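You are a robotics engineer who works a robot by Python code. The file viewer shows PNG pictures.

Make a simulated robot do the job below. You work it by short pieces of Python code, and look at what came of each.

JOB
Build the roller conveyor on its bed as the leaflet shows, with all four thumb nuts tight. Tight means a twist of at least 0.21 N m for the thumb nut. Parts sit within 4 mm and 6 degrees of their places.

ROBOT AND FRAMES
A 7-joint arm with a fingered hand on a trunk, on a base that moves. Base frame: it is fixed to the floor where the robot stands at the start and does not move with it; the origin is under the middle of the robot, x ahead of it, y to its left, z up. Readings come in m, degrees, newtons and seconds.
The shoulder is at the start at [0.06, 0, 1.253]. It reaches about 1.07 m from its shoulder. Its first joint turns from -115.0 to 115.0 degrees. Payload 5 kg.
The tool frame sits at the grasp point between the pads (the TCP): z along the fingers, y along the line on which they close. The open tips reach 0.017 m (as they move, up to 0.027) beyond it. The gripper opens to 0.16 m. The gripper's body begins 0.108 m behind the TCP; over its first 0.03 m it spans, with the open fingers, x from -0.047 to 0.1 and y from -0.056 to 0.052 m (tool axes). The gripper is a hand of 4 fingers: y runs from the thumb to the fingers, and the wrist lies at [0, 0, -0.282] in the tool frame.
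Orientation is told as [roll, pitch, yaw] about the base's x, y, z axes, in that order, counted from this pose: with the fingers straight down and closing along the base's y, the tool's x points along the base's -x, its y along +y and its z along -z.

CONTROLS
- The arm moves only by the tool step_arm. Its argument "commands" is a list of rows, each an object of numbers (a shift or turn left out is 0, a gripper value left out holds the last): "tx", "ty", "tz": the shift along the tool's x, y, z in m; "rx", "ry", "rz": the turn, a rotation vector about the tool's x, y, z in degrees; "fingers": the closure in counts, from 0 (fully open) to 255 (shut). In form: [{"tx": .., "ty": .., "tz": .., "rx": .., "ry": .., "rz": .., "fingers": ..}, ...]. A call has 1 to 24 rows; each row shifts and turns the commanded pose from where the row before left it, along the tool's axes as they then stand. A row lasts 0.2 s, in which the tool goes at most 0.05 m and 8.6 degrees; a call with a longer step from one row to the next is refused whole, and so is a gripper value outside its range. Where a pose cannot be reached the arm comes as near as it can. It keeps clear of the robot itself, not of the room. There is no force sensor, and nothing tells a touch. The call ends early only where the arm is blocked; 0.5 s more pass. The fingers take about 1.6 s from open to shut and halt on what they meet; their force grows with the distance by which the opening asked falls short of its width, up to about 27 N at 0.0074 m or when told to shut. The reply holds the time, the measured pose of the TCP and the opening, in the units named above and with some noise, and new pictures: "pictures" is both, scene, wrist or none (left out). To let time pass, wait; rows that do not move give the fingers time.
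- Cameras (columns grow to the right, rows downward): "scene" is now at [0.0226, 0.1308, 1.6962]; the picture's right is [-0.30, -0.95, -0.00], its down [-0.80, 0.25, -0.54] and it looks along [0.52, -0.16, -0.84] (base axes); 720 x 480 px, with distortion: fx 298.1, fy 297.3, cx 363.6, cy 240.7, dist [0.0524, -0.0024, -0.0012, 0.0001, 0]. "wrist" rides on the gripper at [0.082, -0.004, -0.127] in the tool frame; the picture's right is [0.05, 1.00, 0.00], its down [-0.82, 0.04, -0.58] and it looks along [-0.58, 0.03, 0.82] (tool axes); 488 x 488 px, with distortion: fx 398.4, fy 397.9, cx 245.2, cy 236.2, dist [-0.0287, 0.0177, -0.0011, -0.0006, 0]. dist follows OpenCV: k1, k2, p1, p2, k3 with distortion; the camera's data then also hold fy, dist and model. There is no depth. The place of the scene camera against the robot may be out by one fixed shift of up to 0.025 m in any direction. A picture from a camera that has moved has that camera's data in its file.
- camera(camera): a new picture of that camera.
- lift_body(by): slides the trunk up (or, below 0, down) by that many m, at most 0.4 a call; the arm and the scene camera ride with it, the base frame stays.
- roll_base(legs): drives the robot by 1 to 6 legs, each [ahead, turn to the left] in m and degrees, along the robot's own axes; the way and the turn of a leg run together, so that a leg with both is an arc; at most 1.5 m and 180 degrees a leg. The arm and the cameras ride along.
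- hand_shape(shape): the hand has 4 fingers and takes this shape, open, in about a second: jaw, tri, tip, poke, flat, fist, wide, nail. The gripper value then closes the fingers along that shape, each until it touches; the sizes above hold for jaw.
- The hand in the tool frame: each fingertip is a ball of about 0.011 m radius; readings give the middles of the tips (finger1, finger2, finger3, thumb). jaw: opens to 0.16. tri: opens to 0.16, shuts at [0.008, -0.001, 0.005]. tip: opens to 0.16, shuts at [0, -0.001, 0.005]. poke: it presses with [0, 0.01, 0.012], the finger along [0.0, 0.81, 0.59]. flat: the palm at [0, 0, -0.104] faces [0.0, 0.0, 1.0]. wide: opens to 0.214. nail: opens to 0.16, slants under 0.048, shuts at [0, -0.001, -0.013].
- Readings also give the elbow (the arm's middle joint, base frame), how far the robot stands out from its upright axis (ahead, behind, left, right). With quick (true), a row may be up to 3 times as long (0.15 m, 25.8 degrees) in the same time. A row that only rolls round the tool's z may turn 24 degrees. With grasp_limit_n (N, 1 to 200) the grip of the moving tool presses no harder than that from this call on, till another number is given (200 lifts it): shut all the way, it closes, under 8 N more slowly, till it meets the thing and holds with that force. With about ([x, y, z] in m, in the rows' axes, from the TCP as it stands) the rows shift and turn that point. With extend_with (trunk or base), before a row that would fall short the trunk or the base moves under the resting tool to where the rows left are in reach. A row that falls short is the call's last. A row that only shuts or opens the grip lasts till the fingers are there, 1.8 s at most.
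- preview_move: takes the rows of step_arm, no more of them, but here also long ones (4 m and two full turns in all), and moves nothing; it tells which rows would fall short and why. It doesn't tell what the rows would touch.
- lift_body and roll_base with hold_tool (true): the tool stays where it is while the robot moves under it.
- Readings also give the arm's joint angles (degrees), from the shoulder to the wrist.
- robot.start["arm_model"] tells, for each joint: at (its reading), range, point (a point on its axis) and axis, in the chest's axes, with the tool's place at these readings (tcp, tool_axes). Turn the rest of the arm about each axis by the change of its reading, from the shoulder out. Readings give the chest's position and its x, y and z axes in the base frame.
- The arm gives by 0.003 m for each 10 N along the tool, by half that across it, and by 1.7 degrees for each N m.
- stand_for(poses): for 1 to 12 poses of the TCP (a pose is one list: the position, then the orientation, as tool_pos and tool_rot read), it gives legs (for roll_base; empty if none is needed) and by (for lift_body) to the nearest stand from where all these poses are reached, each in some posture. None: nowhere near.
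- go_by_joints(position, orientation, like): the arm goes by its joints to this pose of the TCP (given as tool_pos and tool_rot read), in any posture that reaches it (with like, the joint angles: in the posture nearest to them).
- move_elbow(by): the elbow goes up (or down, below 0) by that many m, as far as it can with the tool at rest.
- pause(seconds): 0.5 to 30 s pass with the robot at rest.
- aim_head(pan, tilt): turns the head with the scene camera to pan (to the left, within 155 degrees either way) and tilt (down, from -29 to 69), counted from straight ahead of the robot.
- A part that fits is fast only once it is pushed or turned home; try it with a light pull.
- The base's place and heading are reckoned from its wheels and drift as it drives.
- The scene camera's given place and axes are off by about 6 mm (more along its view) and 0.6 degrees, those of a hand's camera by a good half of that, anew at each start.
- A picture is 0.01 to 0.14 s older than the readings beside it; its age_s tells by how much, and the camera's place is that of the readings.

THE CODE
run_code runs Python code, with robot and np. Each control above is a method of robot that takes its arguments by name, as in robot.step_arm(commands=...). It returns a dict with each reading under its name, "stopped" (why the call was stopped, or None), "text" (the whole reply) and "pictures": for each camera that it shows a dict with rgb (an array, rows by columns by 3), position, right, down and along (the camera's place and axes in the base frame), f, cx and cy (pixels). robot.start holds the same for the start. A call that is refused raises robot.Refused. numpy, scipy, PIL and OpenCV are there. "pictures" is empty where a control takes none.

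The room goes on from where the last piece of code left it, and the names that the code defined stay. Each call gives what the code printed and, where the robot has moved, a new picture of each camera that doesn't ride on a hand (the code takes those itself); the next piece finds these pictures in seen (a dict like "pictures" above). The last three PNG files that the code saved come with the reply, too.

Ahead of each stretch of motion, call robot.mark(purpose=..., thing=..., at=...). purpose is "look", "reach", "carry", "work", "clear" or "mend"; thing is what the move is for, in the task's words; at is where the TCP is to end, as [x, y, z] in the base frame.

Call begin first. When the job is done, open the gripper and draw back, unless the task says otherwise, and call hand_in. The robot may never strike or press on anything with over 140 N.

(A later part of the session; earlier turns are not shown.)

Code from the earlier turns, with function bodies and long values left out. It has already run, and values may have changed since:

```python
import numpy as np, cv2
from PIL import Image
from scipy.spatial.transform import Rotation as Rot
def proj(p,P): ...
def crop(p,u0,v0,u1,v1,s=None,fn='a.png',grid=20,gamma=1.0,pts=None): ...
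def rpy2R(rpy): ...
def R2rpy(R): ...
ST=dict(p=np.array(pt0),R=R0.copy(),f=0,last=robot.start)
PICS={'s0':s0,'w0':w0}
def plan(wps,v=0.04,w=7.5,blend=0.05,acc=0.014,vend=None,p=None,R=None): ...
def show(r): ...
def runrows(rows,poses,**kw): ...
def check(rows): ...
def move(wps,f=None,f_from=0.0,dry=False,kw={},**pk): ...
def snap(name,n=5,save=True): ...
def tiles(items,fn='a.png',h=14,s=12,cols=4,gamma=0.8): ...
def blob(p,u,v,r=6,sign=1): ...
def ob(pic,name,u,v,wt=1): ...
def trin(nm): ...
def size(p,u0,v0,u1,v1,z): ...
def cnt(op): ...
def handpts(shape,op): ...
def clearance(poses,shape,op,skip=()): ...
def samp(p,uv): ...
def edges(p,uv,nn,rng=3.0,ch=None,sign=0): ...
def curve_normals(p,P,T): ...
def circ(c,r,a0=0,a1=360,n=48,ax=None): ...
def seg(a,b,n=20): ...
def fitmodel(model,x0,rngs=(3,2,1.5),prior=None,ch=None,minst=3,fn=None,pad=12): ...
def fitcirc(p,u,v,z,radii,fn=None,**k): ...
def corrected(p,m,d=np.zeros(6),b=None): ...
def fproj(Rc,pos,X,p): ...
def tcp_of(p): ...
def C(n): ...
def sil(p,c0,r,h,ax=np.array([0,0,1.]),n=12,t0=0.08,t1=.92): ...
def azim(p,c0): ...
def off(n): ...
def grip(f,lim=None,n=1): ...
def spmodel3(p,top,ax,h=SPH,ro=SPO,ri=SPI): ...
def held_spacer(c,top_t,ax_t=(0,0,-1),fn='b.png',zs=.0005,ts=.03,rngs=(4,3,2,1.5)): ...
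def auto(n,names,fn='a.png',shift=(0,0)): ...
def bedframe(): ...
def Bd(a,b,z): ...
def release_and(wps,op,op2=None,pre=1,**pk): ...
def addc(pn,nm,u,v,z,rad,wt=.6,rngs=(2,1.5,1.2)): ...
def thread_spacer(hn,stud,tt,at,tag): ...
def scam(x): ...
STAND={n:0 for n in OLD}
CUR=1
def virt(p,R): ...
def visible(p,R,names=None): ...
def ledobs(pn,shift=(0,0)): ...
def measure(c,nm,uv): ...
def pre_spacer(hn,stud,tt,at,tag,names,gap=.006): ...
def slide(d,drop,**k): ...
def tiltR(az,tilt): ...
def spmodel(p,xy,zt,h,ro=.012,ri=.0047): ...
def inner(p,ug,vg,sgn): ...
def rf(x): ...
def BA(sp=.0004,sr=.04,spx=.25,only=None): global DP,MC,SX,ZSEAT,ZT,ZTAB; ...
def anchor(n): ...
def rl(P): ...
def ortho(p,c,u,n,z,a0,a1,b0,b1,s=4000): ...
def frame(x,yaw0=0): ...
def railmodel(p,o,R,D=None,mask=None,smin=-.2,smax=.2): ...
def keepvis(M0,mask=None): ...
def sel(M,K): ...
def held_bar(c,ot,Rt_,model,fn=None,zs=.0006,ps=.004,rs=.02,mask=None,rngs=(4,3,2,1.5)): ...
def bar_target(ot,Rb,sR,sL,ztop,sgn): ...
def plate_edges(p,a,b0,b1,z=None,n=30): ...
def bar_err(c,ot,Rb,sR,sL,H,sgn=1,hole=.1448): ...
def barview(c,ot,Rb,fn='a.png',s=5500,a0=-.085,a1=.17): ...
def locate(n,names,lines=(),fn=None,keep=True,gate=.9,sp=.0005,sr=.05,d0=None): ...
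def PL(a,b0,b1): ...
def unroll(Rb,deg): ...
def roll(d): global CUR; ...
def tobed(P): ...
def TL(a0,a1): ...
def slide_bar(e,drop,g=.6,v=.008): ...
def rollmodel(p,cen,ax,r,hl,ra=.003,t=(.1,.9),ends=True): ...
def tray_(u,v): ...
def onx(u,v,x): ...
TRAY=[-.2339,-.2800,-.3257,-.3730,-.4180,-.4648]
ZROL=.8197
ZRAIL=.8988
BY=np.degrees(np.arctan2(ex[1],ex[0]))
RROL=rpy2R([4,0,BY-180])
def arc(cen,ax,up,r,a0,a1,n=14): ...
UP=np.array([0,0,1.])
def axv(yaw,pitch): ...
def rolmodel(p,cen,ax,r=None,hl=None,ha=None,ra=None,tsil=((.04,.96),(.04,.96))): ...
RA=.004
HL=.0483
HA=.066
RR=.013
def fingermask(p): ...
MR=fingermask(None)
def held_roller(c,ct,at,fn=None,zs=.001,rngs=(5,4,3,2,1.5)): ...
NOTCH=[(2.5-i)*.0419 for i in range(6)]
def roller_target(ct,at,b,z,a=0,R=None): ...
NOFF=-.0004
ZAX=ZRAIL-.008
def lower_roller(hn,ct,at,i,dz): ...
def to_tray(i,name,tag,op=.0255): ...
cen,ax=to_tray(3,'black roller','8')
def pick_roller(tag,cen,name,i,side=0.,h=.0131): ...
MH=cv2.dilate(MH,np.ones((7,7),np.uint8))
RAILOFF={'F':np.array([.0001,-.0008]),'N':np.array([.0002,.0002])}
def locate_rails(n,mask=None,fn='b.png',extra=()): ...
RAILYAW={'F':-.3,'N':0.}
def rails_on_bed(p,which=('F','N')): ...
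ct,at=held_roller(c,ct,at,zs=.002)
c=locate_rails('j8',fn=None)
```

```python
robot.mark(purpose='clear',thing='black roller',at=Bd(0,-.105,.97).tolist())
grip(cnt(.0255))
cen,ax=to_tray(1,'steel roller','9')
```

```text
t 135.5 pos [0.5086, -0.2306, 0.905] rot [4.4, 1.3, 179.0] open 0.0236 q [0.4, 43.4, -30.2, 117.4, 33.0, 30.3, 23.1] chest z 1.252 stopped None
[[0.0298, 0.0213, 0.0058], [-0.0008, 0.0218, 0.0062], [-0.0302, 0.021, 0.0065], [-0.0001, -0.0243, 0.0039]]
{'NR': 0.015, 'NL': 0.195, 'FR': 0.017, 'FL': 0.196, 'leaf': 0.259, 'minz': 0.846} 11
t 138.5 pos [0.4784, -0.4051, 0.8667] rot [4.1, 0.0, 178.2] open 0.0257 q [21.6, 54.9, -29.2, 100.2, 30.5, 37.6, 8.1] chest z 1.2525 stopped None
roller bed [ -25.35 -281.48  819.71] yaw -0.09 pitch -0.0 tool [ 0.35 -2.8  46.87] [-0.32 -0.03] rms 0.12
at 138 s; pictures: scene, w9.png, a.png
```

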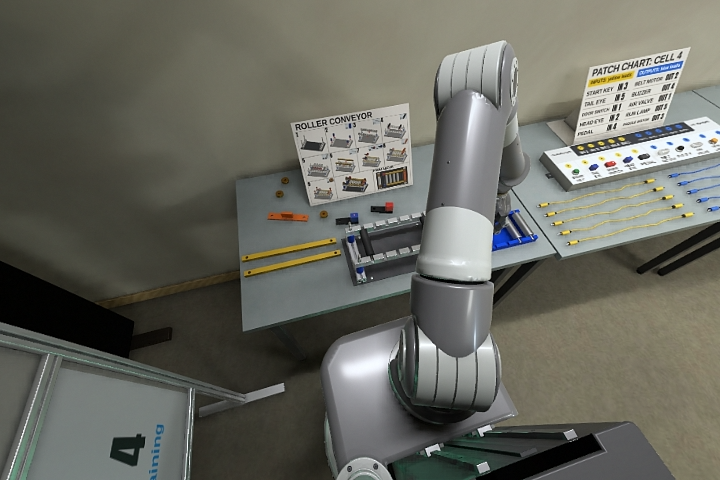

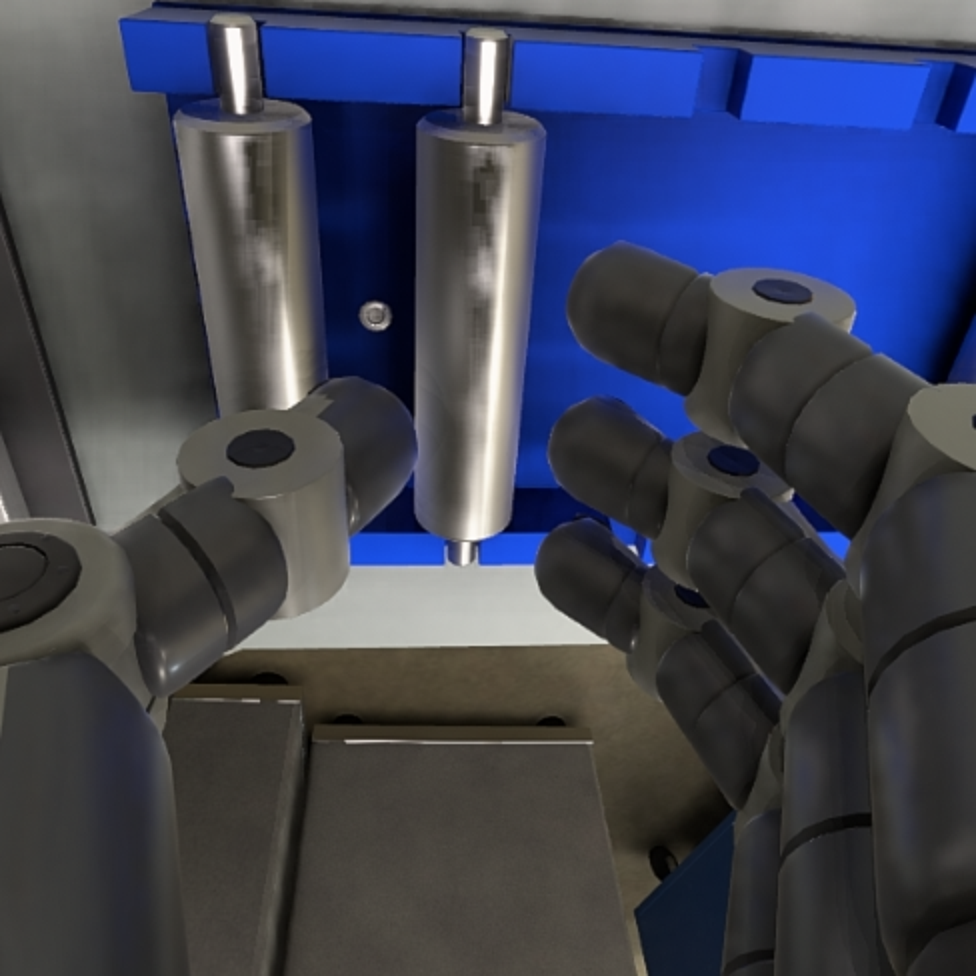

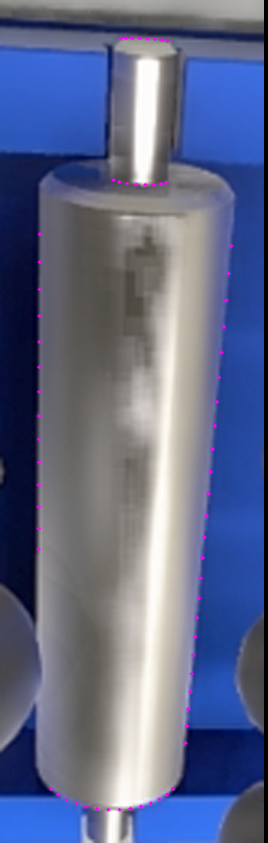

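```python
def pick_roller(tag,cen,name,i,side=0.,h=.0131,roll=4,test=False):
    anchor('w'+tag);o,ex,ey=bedframe();tg=cen+[0,0,h]+ey*side
    robot.mark(purpose='reach',thing=name,at=tg.tolist())
    move([(tg+[0,0,.012],RROL),(tg,None)],v=.015,acc=.006,vend=.003,blend=.005)
    grip(255,20)
    snap('g'+tag,save=False);c=C('g'+tag)
    ct,at=held_roller(c,np.array([.0002,-.0008,(c['tcp'][2]-ZROL)]),np.array([-1.,0,0]),zs=.0004)
    if abs(ST['last']['opening']-.019)>.004:raise RuntimeError('odd opening')
    robot.mark(purpose='carry',thing=name,at=Bd(0,NOTCH[i],.905).tolist())
    if test:
        move([(ST['p']+[0,0,.016],None)],v=.012,acc=.005)
        snap('l'+tag,save=False);c2,a2=held_roller(C('l'+tag),ct,at,zs=.003,fn='a.png')
        if np.linalg.norm(c2-ct)>.002:raise RuntimeError('slips')
        ct,at=c2,a2
    hv,Rn=roller_target(ct,at,NOTCH[i]+NOFF,ZRAIL+.015,R=rpy2R([roll,0,BY-180]))
    wp=[(np.r_[ST['p'][:2]+[.003,.006],.978],None),(np.r_[hv[:2],.978],Rn),(hv,None)]
    bl=[.055,.035];ps=plan(wp,blend=bl,v=.04,acc=.008,vend=.005);print(clearance(ps,'jaw',.02),len(ps),'over studs z',min(p[2] for p,R in plan(wp,blend=bl,v=.004) if abs(tobed(p)[1]+.145)<.012))
    move(wp,blend=bl,v=.04,acc=.008,vend=.005)
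    snap('h'+tag,save=False);c=locate_rails('h'+tag);return held_roller(c,ct,at,zs=.002,fn='a.png')
ct,at=pick_roller('9',cen,'steel roller',1,side=-.0008,roll=-11,test=True)
```

```text
t 140.2 pos [0.4786, -0.4071, 0.8339] rot [4.1, -0.1, 177.7] open 0.0263 q [23.2, 58.7, -27.2, 98.3, 32.8, 35.2, 8.2] chest z 1.2525 stopped None
t 141.6 pos [0.4775, -0.4067, 0.8337] rot [4.2, -0.1, 177.7] open 0.0193 q [23.2, 58.6, -27.1, 98.5, 33.0, 34.9, 8.2] chest z 1.2525 stopped None
[[0.0302, 0.0171, 0.0057], [0.0004, 0.0181, 0.0059], [-0.0302, 0.0179, 0.0062], [-0.0001, -0.0219, 0.0034]]
roller bed [ -25.79 -281.12  819.69] yaw 0.13 pitch 0.17 tool [ 0.04 -1.56 14.2 ] [ 0.39 -0.1 ] rms 0.16
t 142.9 pos [0.4778, -0.4061, 0.8487] rot [4.2, -0.1, 177.7] open 0.0059 q [22.4, 57.0, -28.1, 99.2, 31.8, 36.3, 8.4] chest z 1.2525 stopped None
roller bed [ -26.72 -280.83  831.96] yaw -1.62 pitch -0.97 tool [-0.69 -1.94 16.79] [-1.41  0.95] rms 0.46
Traceback (most recent call last):
  File "code78", line 21, in <module>
    ct,at=pick_roller('9',cen,'steel roller',1,side=-.0008,roll=-11,test=True)
          ~~~~~~~~~~~^^^^^^^^^^^^^^^^^^^^^^^^^^^^^^^^^^^^^^^^^^^^^^^^^^^^^^^^^
  File "code78", line 14, in pick_roller
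    if np.linalg.norm(c2-ct)>.002:raise RuntimeError('slips')
                                  ^^^^^^^^^^^^^^^^^^^^^^^^^^^
RuntimeError: slips
at 143 s; pictures: scene, a.png
```

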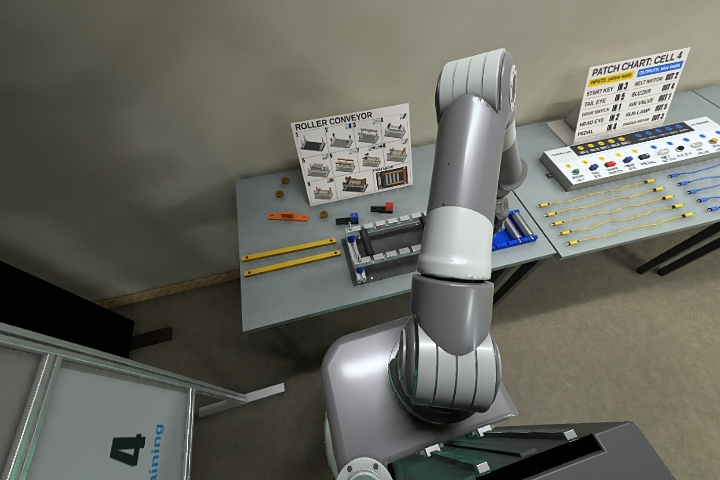

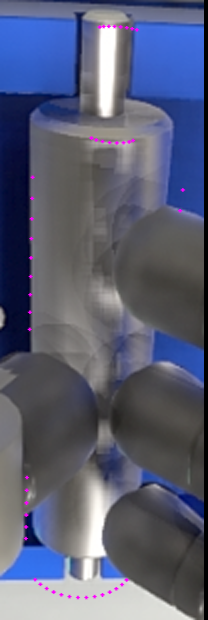

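```python
c=C('l9');Image.fromarray(c['rgb']).resize((976,976),Image.BICUBIC).save('l9.png')
MR0=MR.copy();MR=cv2.dilate(MR,np.ones((1,41),np.uint8))
ct,at=held_roller(c,c['Rt'].T@(Bd(-.026,-.281,ZROL)-c['tcp']),c['Rt'].T@axv(np.radians(BY+180),0),zs=.0002,rngs=(7,5,3,2,1.5));MR=MR0
cen=c['tcp']+c['Rt']@ct;anchor('l9')
o,ex,ey=bedframe();Rp=rpy2R([-8,0,BY-180]);op=.030
tg=cen+ey*.0233+[0,0,.0073]-Rp@[0,-(op/2+.0113),.0038];print(tobed(tg),'finger ball',(tobed(tg+Rp@[0,op/2+.011,.0063])-tobed(cen))*1e3)
robot.mark(purpose='mend',thing='steel roller',at=tg.tolist())
grip(cnt(op))
move([(tg+[0,0,.016],Rp),(tg,None)],v=.012,acc=.005,vend=.003,blend=.004)
snap('k9',save=False);held_roller(C('k9'),C('k9')['Rt'].T@(cen-C('k9')['tcp']),np.array([-1.,0,0]),zs=.0003)
grip(255,200)
snap('g9');c=C('g9');ct,at=held_roller(c,c['Rt'].T@(cen-c['tcp']),np.array([-1.,0,0]),zs=.0003)
```

```text
roller bed [ -25.17 -281.27  819.7 ] yaw -0.54 pitch 0.65 tool [ 0.87 -2.38 29.04] [-0.22 -0.58] rms 0.2
[-0.0252 -0.2845  0.8271] finger ball [  0.0411 -28.1431  -2.4544]
t 143.7 pos [0.4778, -0.406, 0.8486] rot [4.2, -0.1, 177.7] open 0.03 q [22.4, 57.0, -28.1, 99.2, 31.8, 36.3, 8.4] chest z 1.2525 stopped None
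[[0.0297, 0.0252, 0.007], [-0.0005, 0.0263, 0.0051], [-0.0304, 0.0266, 0.0057], [0.0, -0.0278, 0.0035]]
t 145.2 pos [0.4796, -0.411, 0.8266] rot [-8.0, 0.0, 178.1] open 0.0301 q [31.6, 62.6, -23.9, 88.0, 26.1, 52.6, 1.6] chest z 1.2526 stopped None
roller bed [ -25.56 -281.84  819.25] yaw -0.18 pitch -0.13 tool [-1.59 -2.72  7.75] [-0.25  0.2 ] rms 0.17
t 146.3 pos [0.4796, -0.4107, 0.8261] rot [-8.0, 0.0, 178.1] open 0.0227 q [31.6, 62.6, -23.9, 88.1, 26.2, 52.5, 1.6] chest z 1.2525 stopped None
[[0.0301, 0.0177, 0.0061], [0.0006, 0.0183, 0.006], [-0.031, 0.0176, 0.0056], [-0.0012, -0.026, 0.0031]]
roller bed [ -24.51 -281.31  819.75] yaw 0.32 pitch 0.45 tool [-0.42 -3.1   6.81] [ 0.19 -0.45] rms 0.12
at 146 s; pictures: scene, l9.png, g9.png
```

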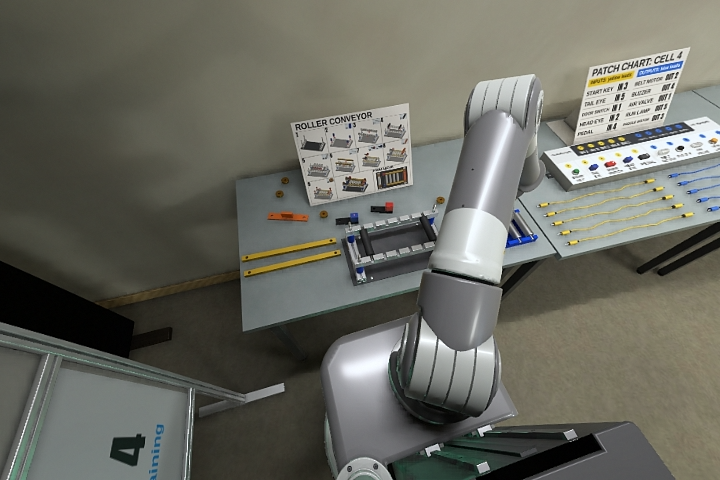

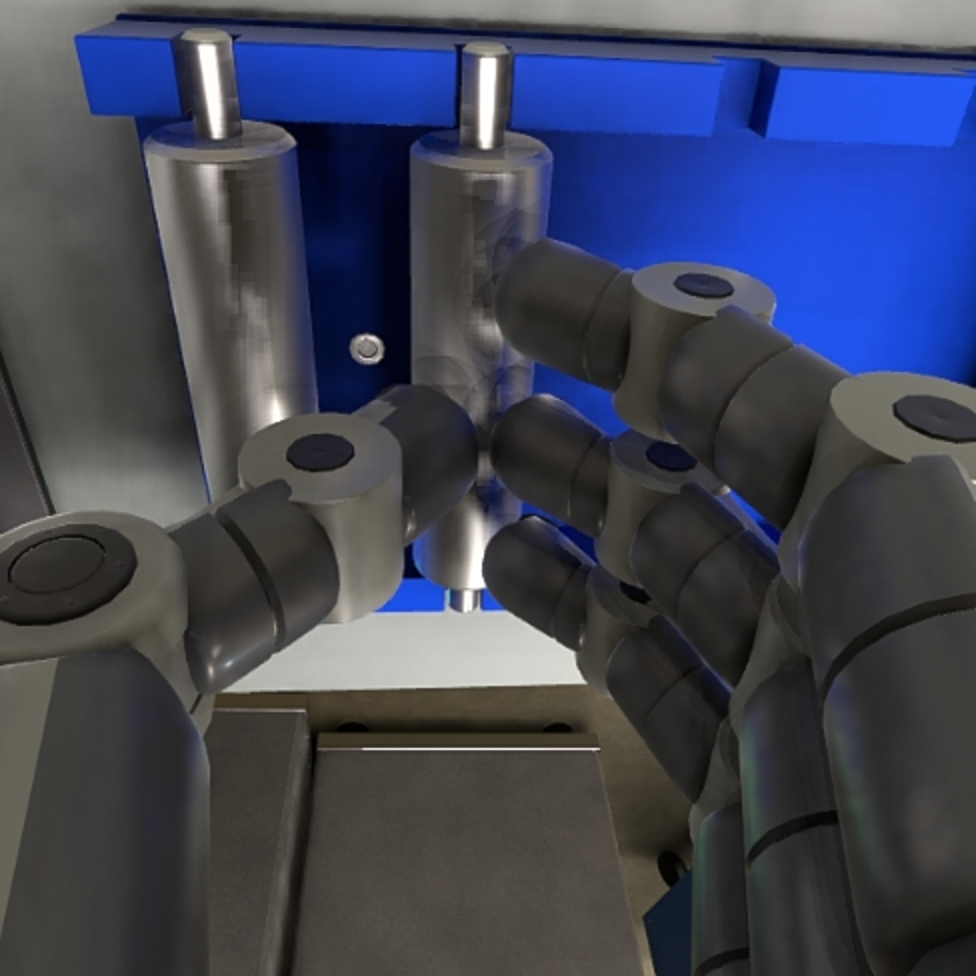

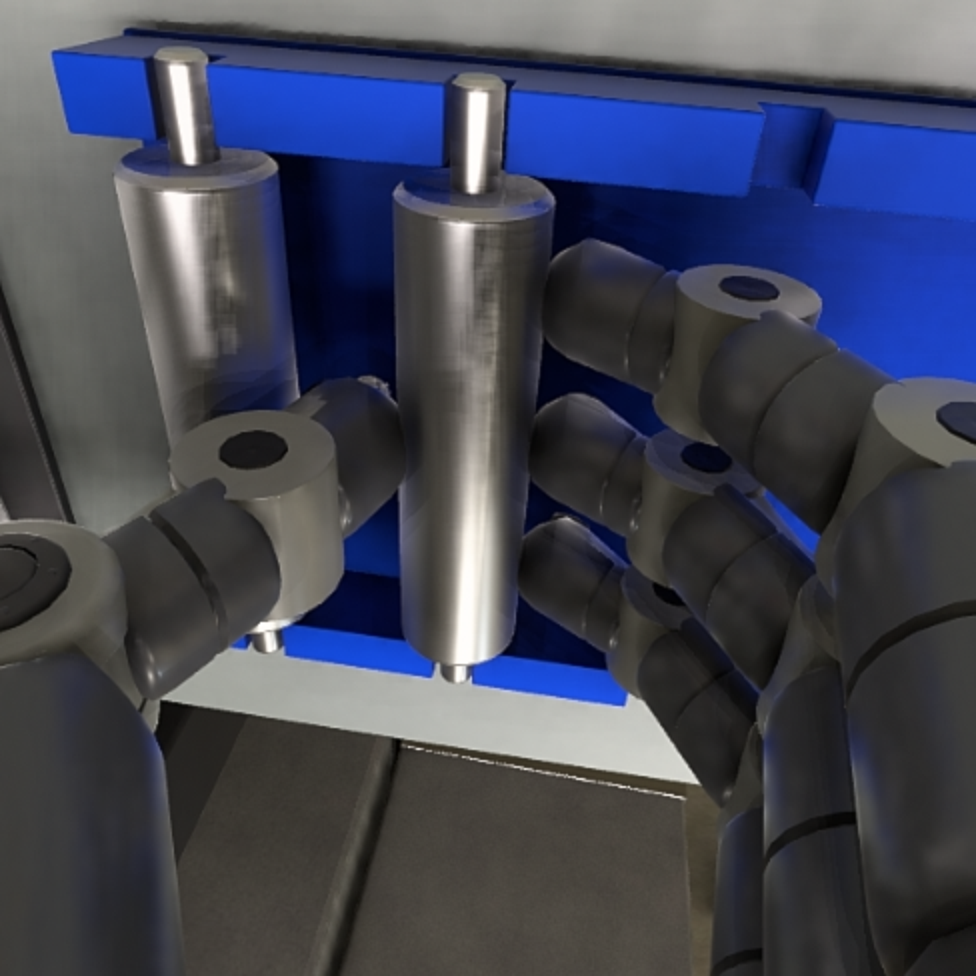

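```python
def carry_roller(tag,ct,at,name,i,roll,test=False,dz=.015):
    robot.mark(purpose='carry',thing=name,at=Bd(0,NOTCH[i],.90).tolist())
    if test:
        move([(ST['p']+[0,0,.016],None)],v=.012,acc=.005)
        snap('l'+tag,save=False);c2,a2=held_roller(C('l'+tag),ct,at,zs=.003,fn='a.png')
        if np.linalg.norm(c2-ct)>.003 or ST['last']['opening']<.018:raise RuntimeError('slips')
        ct,at=c2,a2
    hv,Rn=roller_target(ct,at,NOTCH[i]+NOFF,ZRAIL+dz,R=rpy2R([roll,0,BY-180]))
    zc=.975+.001*max(0,-roll-10)*.5
    wp=[(np.r_[ST['p'][:2]+[.003,.004],zc],None),(np.r_[hv[:2],zc],Rn),(hv,None)]
    bl=[.055,.035];ps=plan(wp,blend=bl,v=.04,acc=.008,vend=.005);print(clearance(ps,'jaw',.022),len(ps),'over studs z',min(p[2] for p,R in plan(wp,blend=bl,v=.004) if abs(tobed(p)[1]+.145)<.012))
    move(wp,blend=bl,v=.04,acc=.008,vend=.005)
    snap('h'+tag,save=False);c=locate_rails('h'+tag);return held_roller(c,ct,at,zs=.002,fn='a.png')
cv2.fillPoly(MH,[np.int32([(218,25),(272,25),(272,78),(290,85),(280,330),(245,350),(192,335),(190,78),(218,78)])],1)
ct,at=carry_roller('9',ct,at,'steel roller',1,-22,test=True)
```

```text
t 147.6 pos [0.4796, -0.4105, 0.8418] rot [-7.9, 0.0, 178.1] open 0.0217 q [31.1, 60.8, -24.5, 89.1, 25.3, 53.4, 1.7] chest z 1.2525 stopped None
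roller bed [ -26.46 -281.59  833.62] yaw 0.04 pitch -0.44 tool [-1.8  -2.7   8.12] [-0.04  0.45] rms 0.16
{'NR': 0.022, 'NL': 0.075, 'FR': 0.037, 'FL': 0.072, 'leaf': 0.253, 'minz': 0.826} 20 over studs z 0.981
t 152.1 pos [0.5174, -0.07, 0.9198] rot [-22.1, -0.3, 178.2] open 0.0216 q [7.0, 40.8, -17.3, 117.8, 37.1, 50.6, 13.6] chest z 1.2525 stopped None
h9 d [1.55 0.81 0.1 ] [-0.   -0.01 -0.1 ] rms 0.23
roller bed [  0.49  62.8  913.28] yaw 0.8 pitch -0.63 tool [-1.58 -3.14  8.11] [0.86 0.56] rms 0.37
at 152 s; pictures: scene, b.png, a.png
```

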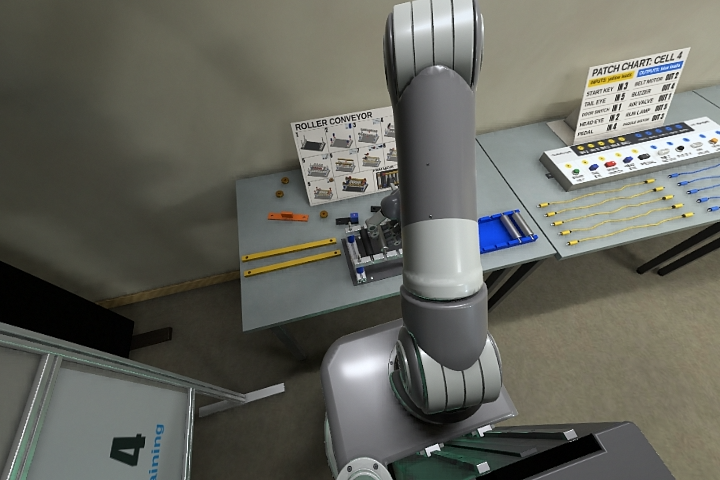

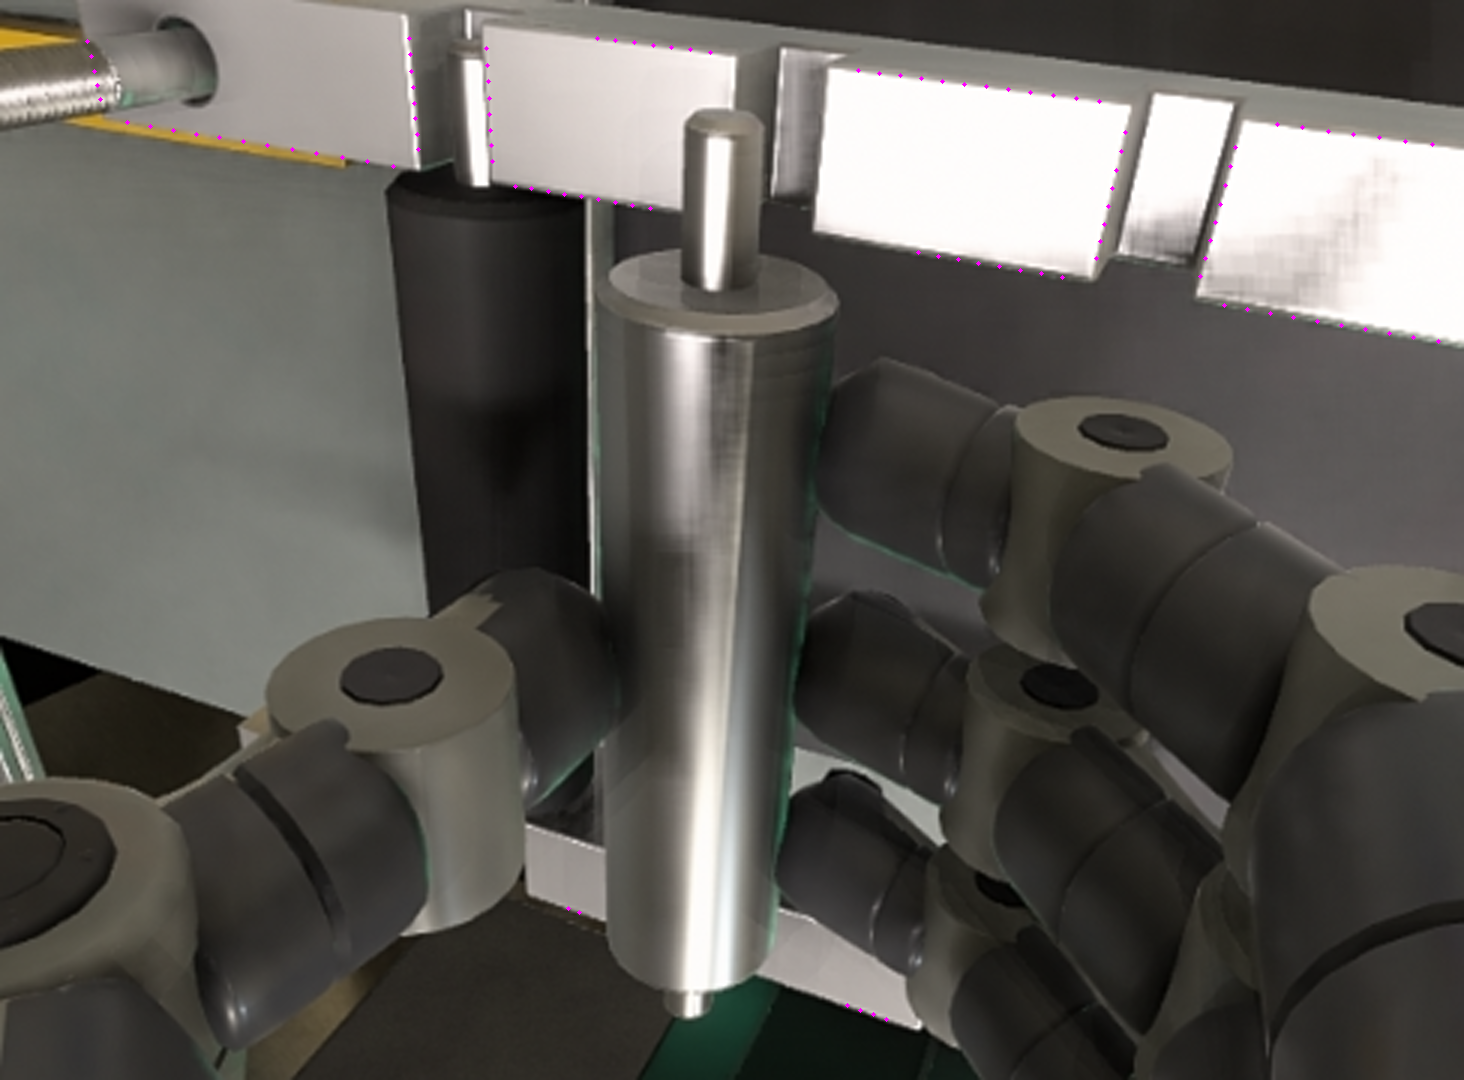

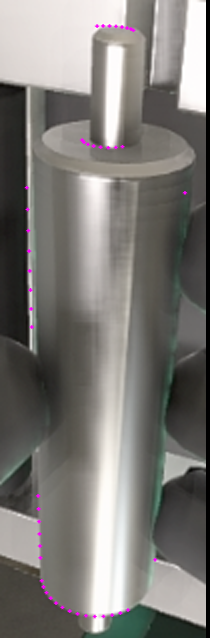

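```python
def rolmodel(p,cen,ax,**k):
    M=[];up=p['position']-cen
    for s in sil(p,cen-ax*.048,RR,.096,ax,n=20,t0=.03,t1=.97):M.append((p,*s))
    M+=[(p,*arc(cen+ax*HL,ax,up,RR,-70,70)),(p,*arc(cen-ax*.050,ax,up,RA,-60,60,8)),(p,*arc(cen-ax*HA,ax,up,RA-.0004,125,235,8))]
    M+=[(p,*s) for s in sil(p,cen-ax*.065,RA,.015,ax,n=8,t0=.1,t1=.95)]
    M+=[(p,*arc(cen-ax*.0485,ax,up,RR,-80,80,16)),(p,*arc(cen+ax*.0655,ax,up,RA,-75,75,8))]
    return M
c=C('h9');ct,at=held_roller(c,np.array([-.0017,-.0027,.0081]),np.array([-1.,0,.008]),zs=.002,rngs=(1.6,1.5,1.2),fn='a.png')
c=locate_rails('h9',fn=None);ct,at=held_roller(c,ct,at,zs=.002,rngs=(1.5,1.2))
```

```text
roller bed [  0.45  62.35 913.03] yaw -0.1 pitch -0.53 tool [-1.61 -2.63  8.18] [-0.01  0.8 ] rms 0.2
h9 d [1.55 0.81 0.1 ] [-0.   -0.01 -0.1 ] rms 0.23
roller bed [  0.46  62.34 913.03] yaw -0.1 pitch -0.54 tool [-1.61 -2.63  8.17] [-0.01  0.81] rms 0.19
at 152 s; pictures: a.png
```

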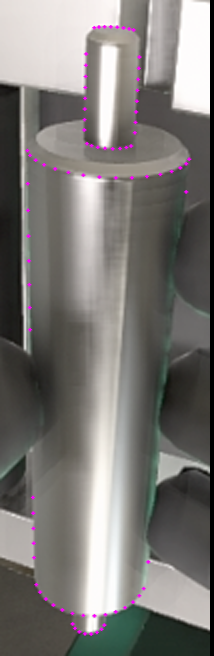

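```python
lower_roller('h9',ct,at,1,.0005)
snap('j9');c=locate_rails('j9',fn=None);held_roller(c,ct,at,zs=.002,rngs=(2,1.5,1.2));print(ST['p'],ZAX)
```

```text
t 153.3 pos [0.5177, -0.0687, 0.8985] rot [-22.3, -0.6, 178.4] open 0.0217 q [6.7, 43.8, -17.5, 116.9, 39.7, 49.9, 11.7] chest z 1.2527 stopped None
j9 d [0.33 0.19 0.31] [-0.   -0.   -0.18] rms 0.23
roller bed [ -0.05  62.27 893.57] yaw -0.42 pitch -0.49 tool [-0.94 -2.6   7.11] [-0.12  1.26] rms 0.28
[ 0.5178 -0.0687  0.8979] 0.8908
at 153 s; pictures: scene, j9.png
```

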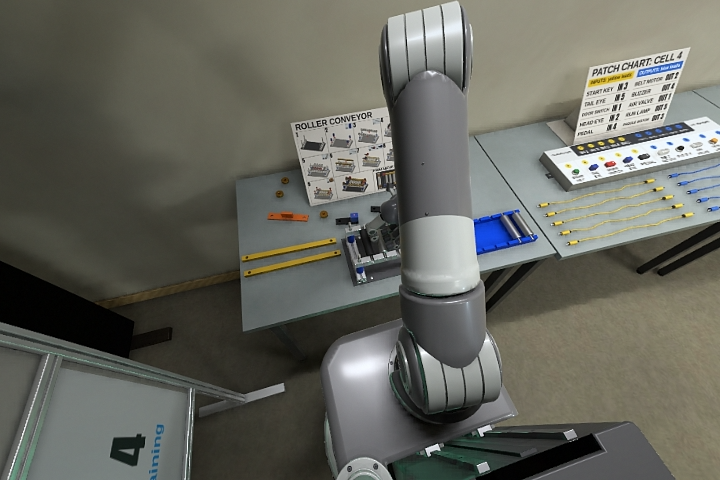

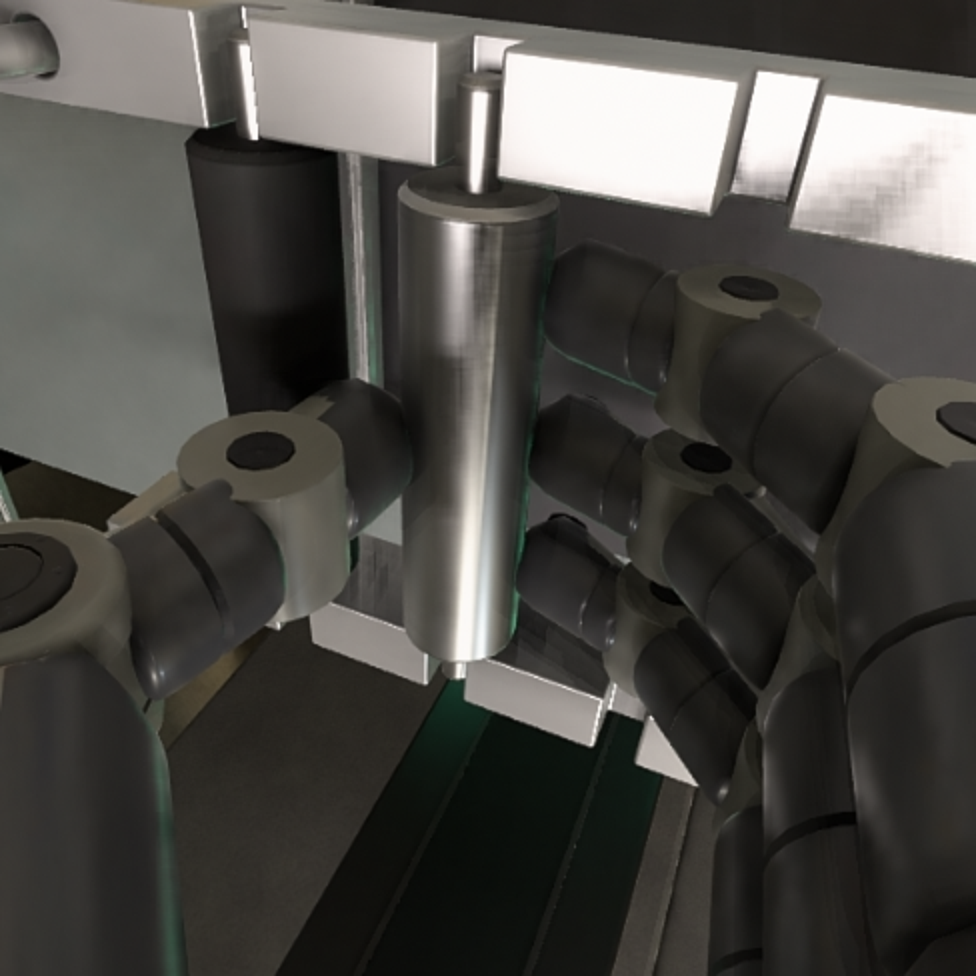

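```python
def to_tray(i,name,tag,roll,op=.029,side=0.):
    Rp=rpy2R([roll,0,BY-180]);o,ex,ey=bedframe();hv=Bd(-.026,TRAY[i]+side,.864)
    b1=ST['p']-ST['R'][:,2]*.03
    wp=[(b1,None),(np.r_[b1[:2],.972],None),(np.r_[hv[:2]+[0,.005],.972],Rp),(hv,None)]
    bl=[.012,.03,.045];ps=plan(wp,blend=bl,v=.045,acc=.01);print(clearance(ps,'jaw',op),len(ps))
    robot.mark(purpose='reach',thing=name,at=Bd(-.026,TRAY[i],.826).tolist())
    move(wp,blend=bl,v=.045,acc=.01,vend=.006)
    snap('w'+tag);c=C('w'+tag)
    ct,at=held_roller(c,c['Rt'].T@(Bd(-.026,TRAY[i]-.001,ZROL)-c['tcp']),c['Rt'].T@axv(np.radians(BY+180),0),zs=.0002,rngs=(6,4,3,2,1.5),fn='a.png')
    return c['tcp']+c['Rt']@ct,c['Rt']@at
robot.mark(purpose='clear',thing='steel roller',at=Bd(0,.05,.97).tolist())
grip(cnt(.029))
snap('r9',save=False);c=locate_rails('r9',fn=None);held_roller(c,ct,at,zs=.002,rngs=(4,3,2,1.5,1.2))
cen,ax=to_tray(0,'steel roller','10',-8)
```

```text
t 154.5 pos [0.518, -0.0688, 0.8985] rot [-22.3, -0.6, 178.4] open 0.0265 q [6.7, 43.8, -17.5, 116.8, 39.7, 49.9, 11.7] chest z 1.2527 stopped None
[[0.0296, 0.0207, 0.0063], [0.0009, 0.0209, 0.0071], [-0.0295, 0.022, 0.0063], [0.0005, -0.0281, 0.0035]]
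r9 d [0.12 0.2  0.25] [-0.   -0.01 -0.18] rms 0.21
roller bed [ -0.2   62.48 891.08] yaw -0.28 pitch -0.19 tool [-1.43 -1.98  9.59] [-0.11  0.88] rms 0.18
{'NR': 0.013, 'NL': 0.074, 'FR': 0.037, 'FL': 0.071, 'leaf': 0.244, 'minz': 0.843} 15
t 158.3 pos [0.479, -0.3592, 0.8649] rot [-8.0, 0.2, 178.0] open 0.0286 q [26.3, 54.8, -24.7, 98.2, 27.4, 49.9, 3.2] chest z 1.2535 stopped None
roller bed [ -25.17 -233.51  819.71] yaw -0.13 pitch -0.58 tool [ 1.08  5.73 44.94] [-0.17  0.45] rms 0.25
at 158 s; pictures: scene, w10.png, a.png
```

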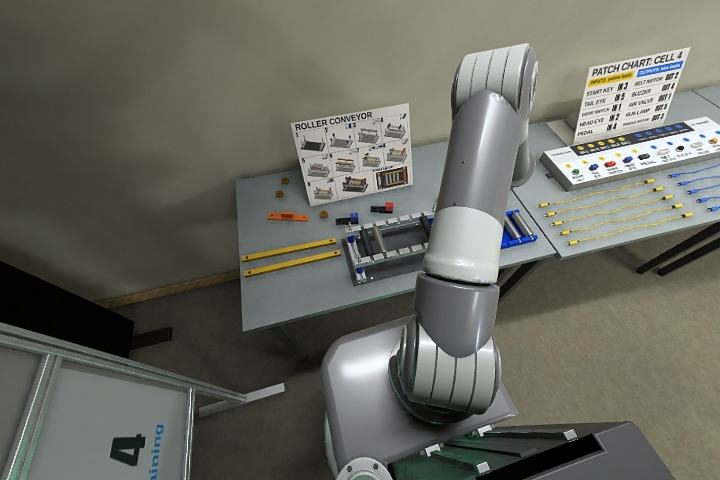

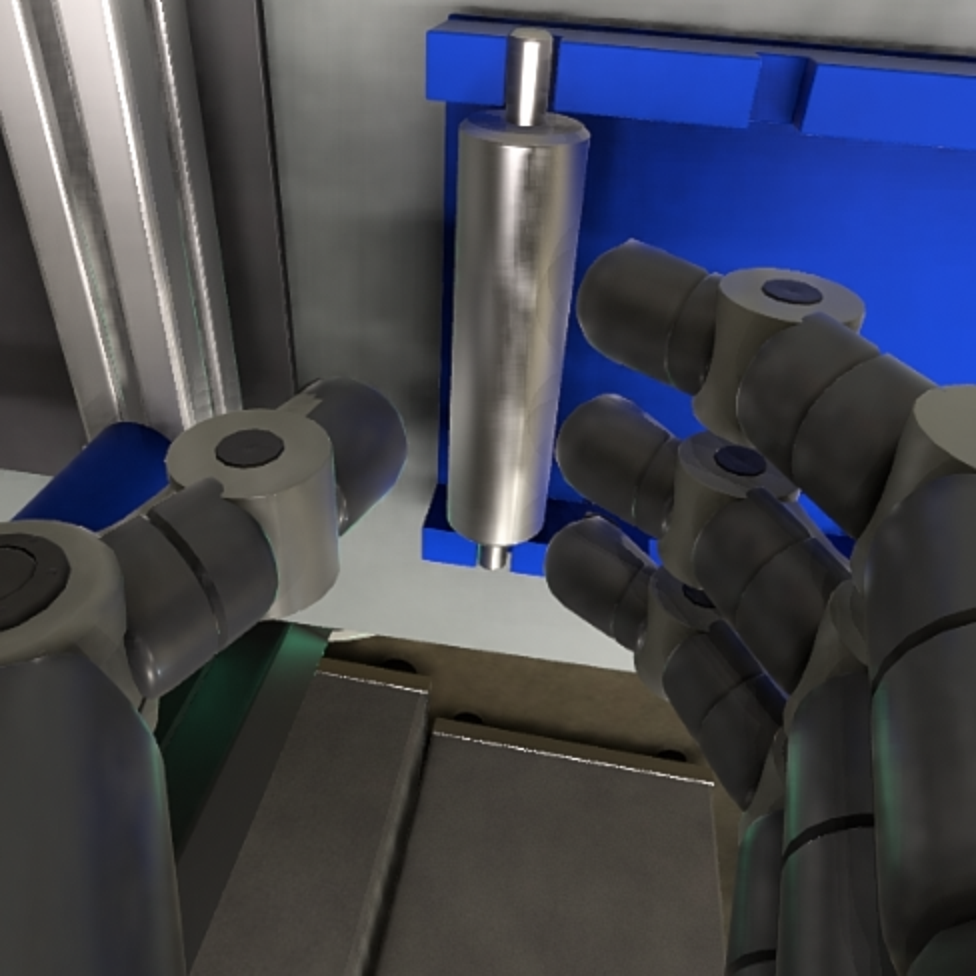

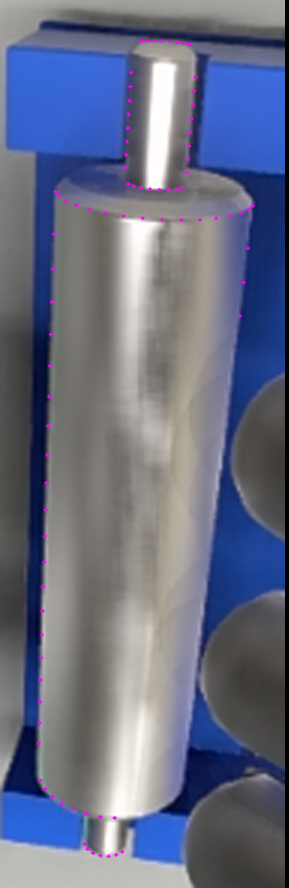

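```python
def grip_roller(tag,cen,name,roll,ct0,f=None):
    anchor('w'+tag);Rp=rpy2R([roll,0,BY-180]);tg=cen-Rp@np.array(ct0)
    robot.mark(purpose='reach',thing=name,at=tg.tolist())
    move([(tg+[0,0,.02],Rp),(tg,None)],v=.015,acc=.006,vend=.003,blend=.005,f=f)
    grip(255,200)
    snap('g'+tag,save=False);c=C('g'+tag)
    ct,at=held_roller(c,c['Rt'].T@(np.r_[cen[:2],ZROL]-c['tcp']),np.array([-1.,0,0]),zs=.0004,rngs=(6,4,3,2,1.5,1.2),fn='c.png')
    if abs(ST['last']['opening']-.022)>.004:raise RuntimeError('odd opening')
    return ct,at
_hr=held_roller
def carry_roller(tag,ct,at,name,i,roll,test=False,dz=.015):
    robot.mark(purpose='carry',thing=name,at=Bd(0,NOTCH[i],.90).tolist())
    if test:
        move([(ST['p']+[0,0,.016],None)],v=.012,acc=.005)
        snap('l'+tag,save=False);c2,a2=held_roller(C('l'+tag),ct,at,zs=.003,fn='a.png')
        if np.linalg.norm(c2-ct)>.003 or ST['last']['opening']<.018:raise RuntimeError('slips')
        ct,at=c2,a2
    hv,Rn=roller_target(ct,at,NOTCH[i]+NOFF,ZRAIL+dz,R=rpy2R([roll,0,BY-180]))
    zc=.975+.001*max(0,-roll-10)*.5
    wp=[(np.r_[ST['p'][:2]+[.002,-.001],zc],None),(np.r_[hv[:2],zc],Rn),(hv,None)]
    bl=[.04,.035];ps=plan(wp,blend=bl,v=.04,acc=.008,vend=.005);print(clearance(ps,'jaw',.022),len(ps),'over studs z',min(p[2] for p,R in plan(wp,blend=bl,v=.004) if abs(tobed(p)[1]+.145)<.02))
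    move(wp,blend=bl,v=.04,acc=.008,vend=.005)
    snap('h'+tag,save=False);c=locate_rails('h'+tag);return held_roller(c,ct,at,zs=.002,fn='a.png',rngs=(2.5,2,1.5,1.2))
ct,at=grip_roller('10',cen,'steel roller',-8,[0,-.0012,.0068])
ct,at=carry_roller('10',ct,at,'steel roller',2,-22)
```

```text
t 160.0 pos [0.48, -0.3598, 0.8258] rot [-7.9, -0.2, 178.0] open 0.0286 q [27.6, 59.4, -23.0, 95.9, 29.9, 47.0, 3.1] chest z 1.2535 stopped None
t 160.9 pos [0.4799, -0.3598, 0.8255] rot [-7.9, -0.2, 178.0] open 0.0212 q [27.6, 59.4, -23.0, 96.0, 29.9, 46.9, 3.1] chest z 1.2535 stopped None
[[0.0299, 0.0196, 0.006], [0.0001, 0.0205, 0.0054], [-0.0299, 0.0201, 0.0058], [0.0004, -0.0231, 0.0041]]
roller bed [ -25.83 -234.37  819.8 ] yaw 0.05 pitch 0.1 tool [ 0.23 -0.89  6.26] [0.01 0.03] rms 0.26
{'NR': 0.025, 'NL': 0.105, 'FR': 0.04, 'FL': 0.105, 'leaf': 0.254, 'minz': 0.809} 19 over studs z 0.981
t 165.0 pos [0.5154, -0.1104, 0.9188] rot [-21.8, -0.1, 177.8] open 0.0213 q [9.5, 42.3, -19.7, 115.4, 35.1, 53.5, 10.6] chest z 1.2532 stopped None
h10 d [ 0.54  0.24 -0.25] [-0.01 -0.01 -0.09] rms 0.33
roller bed [  0.99  19.28 912.62] yaw -0.13 pitch 0.39 tool [ 0.31 -0.49  6.06] [-0.03 -0.19] rms 0.16
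at 165 s; pictures: scene, c.png, b.png, a.png
```

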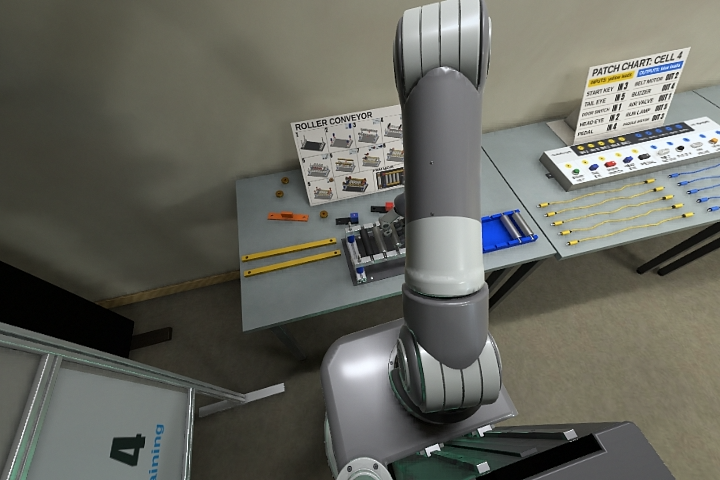

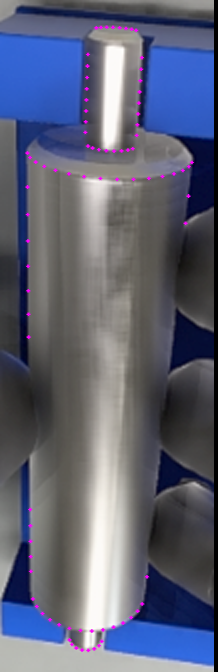

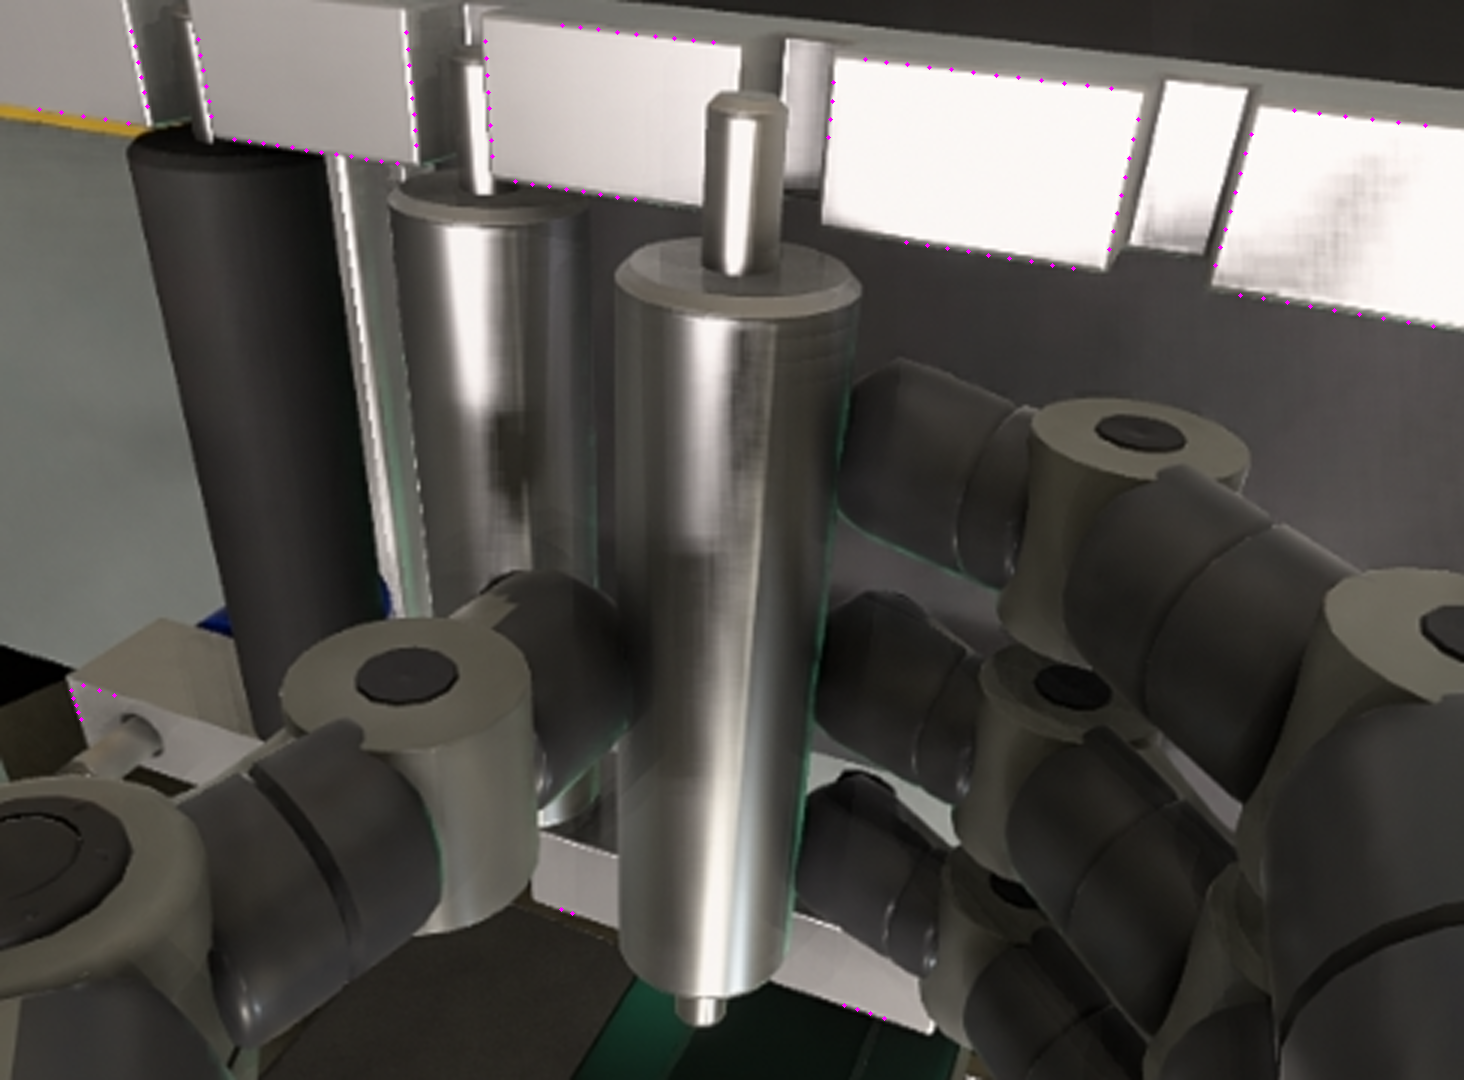

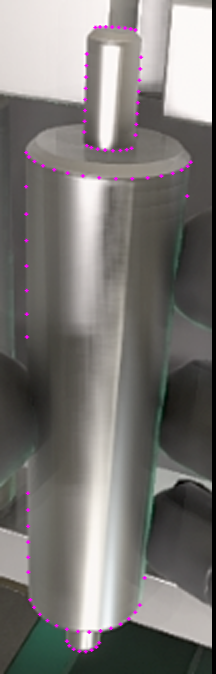

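```python
def lower_roller(hn,ct,at,i,dz,roll=None):
    anchor(hn);p1,Rn=roller_target(ct,at,NOTCH[i]+NOFF,ZAX+dz,R=ST['R'] if roll is None else rpy2R([roll,0,BY-180]))
    return move([(np.r_[p1[:2],max(ST['p'][2]-.007,p1[2]+.003)],Rn),(p1,None)],v=.009,w=3,acc=.004,vend=.003,blend=.002)
lower_roller('h10',ct,at,2,.001,-25)
snap('j10');c=locate_rails('j10',fn=None);c2,a2=held_roller(c,ct,at,zs=.002,rngs=(2,1.5,1.2))
b=tobed(c['tcp']+c['Rt']@c2)
assert b[2]<ZAX+.004 and abs(b[1]-NOTCH[2]-NOFF)<.002
robot.mark(purpose='clear',thing='steel roller',at=Bd(0,.01,.97).tolist())
grip(cnt(.029))
snap('r10',save=False);c=locate_rails('r10',fn=None);held_roller(c,c2,a2,zs=.002,rngs=(4,3,2,1.5,1.2))
cen,ax=to_tray(4,'steel roller','11',14.5,side=.003)
```

```text
t 166.6 pos [0.5124, -0.1084, 0.8985] rot [-25.1, 0.3, 177.9] open 0.0213 q [13.3, 45.7, -17.1, 114.1, 37.6, 54.3, 6.0] chest z 1.2531 stopped None
j10 d [ 0.72 -0.14 -1.46] [-0.01 -0.   -0.13] rms 0.3
roller bed [ -0.16  20.37 892.08] yaw -0.37 pitch -0.5 tool [ 0.76 -0.45  5.38] [-0.08  0.25] rms 0.24
t 167.7 pos [0.5122, -0.1087, 0.899] rot [-25.1, 0.3, 177.9] open 0.0275 q [13.3, 45.7, -17.1, 114.1, 37.5, 54.4, 6.0] chest z 1.2532 stopped None
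[[0.0296, 0.0232, 0.0073], [-0.0003, 0.0225, 0.0072], [-0.0307, 0.0228, 0.0059], [0.0004, -0.0259, 0.0024]]
r10 d [ 0.89 -0.43 -1.33] [ 0.    0.   -0.16] rms 0.3
roller bed [ -0.55  20.36 890.98] yaw -0.58 pitch -0.14 tool [ 0.48 -0.15  7.03] [-0.38  0.01] rms 0.14
{'NR': 0.017, 'NL': 0.104, 'FR': 0.031, 'FL': 0.105, 'leaf': 0.246, 'minz': 0.84} 18
t 172.1 pos [0.4717, -0.5402, 0.8634] rot [14.5, -0.1, 178.2] open 0.0284 q [28.4, 62.4, -31.5, 86.8, 26.9, 34.0, 10.5] chest z 1.253 stopped None
roller bed [ -25.67 -419.35  819.71] yaw 0.2 pitch -0.32 tool [ 0.84 -6.22 42.97] [-0.15  0.34] rms 0.19
at 172 s; pictures: scene, j10.png, w11.png, a.png
```

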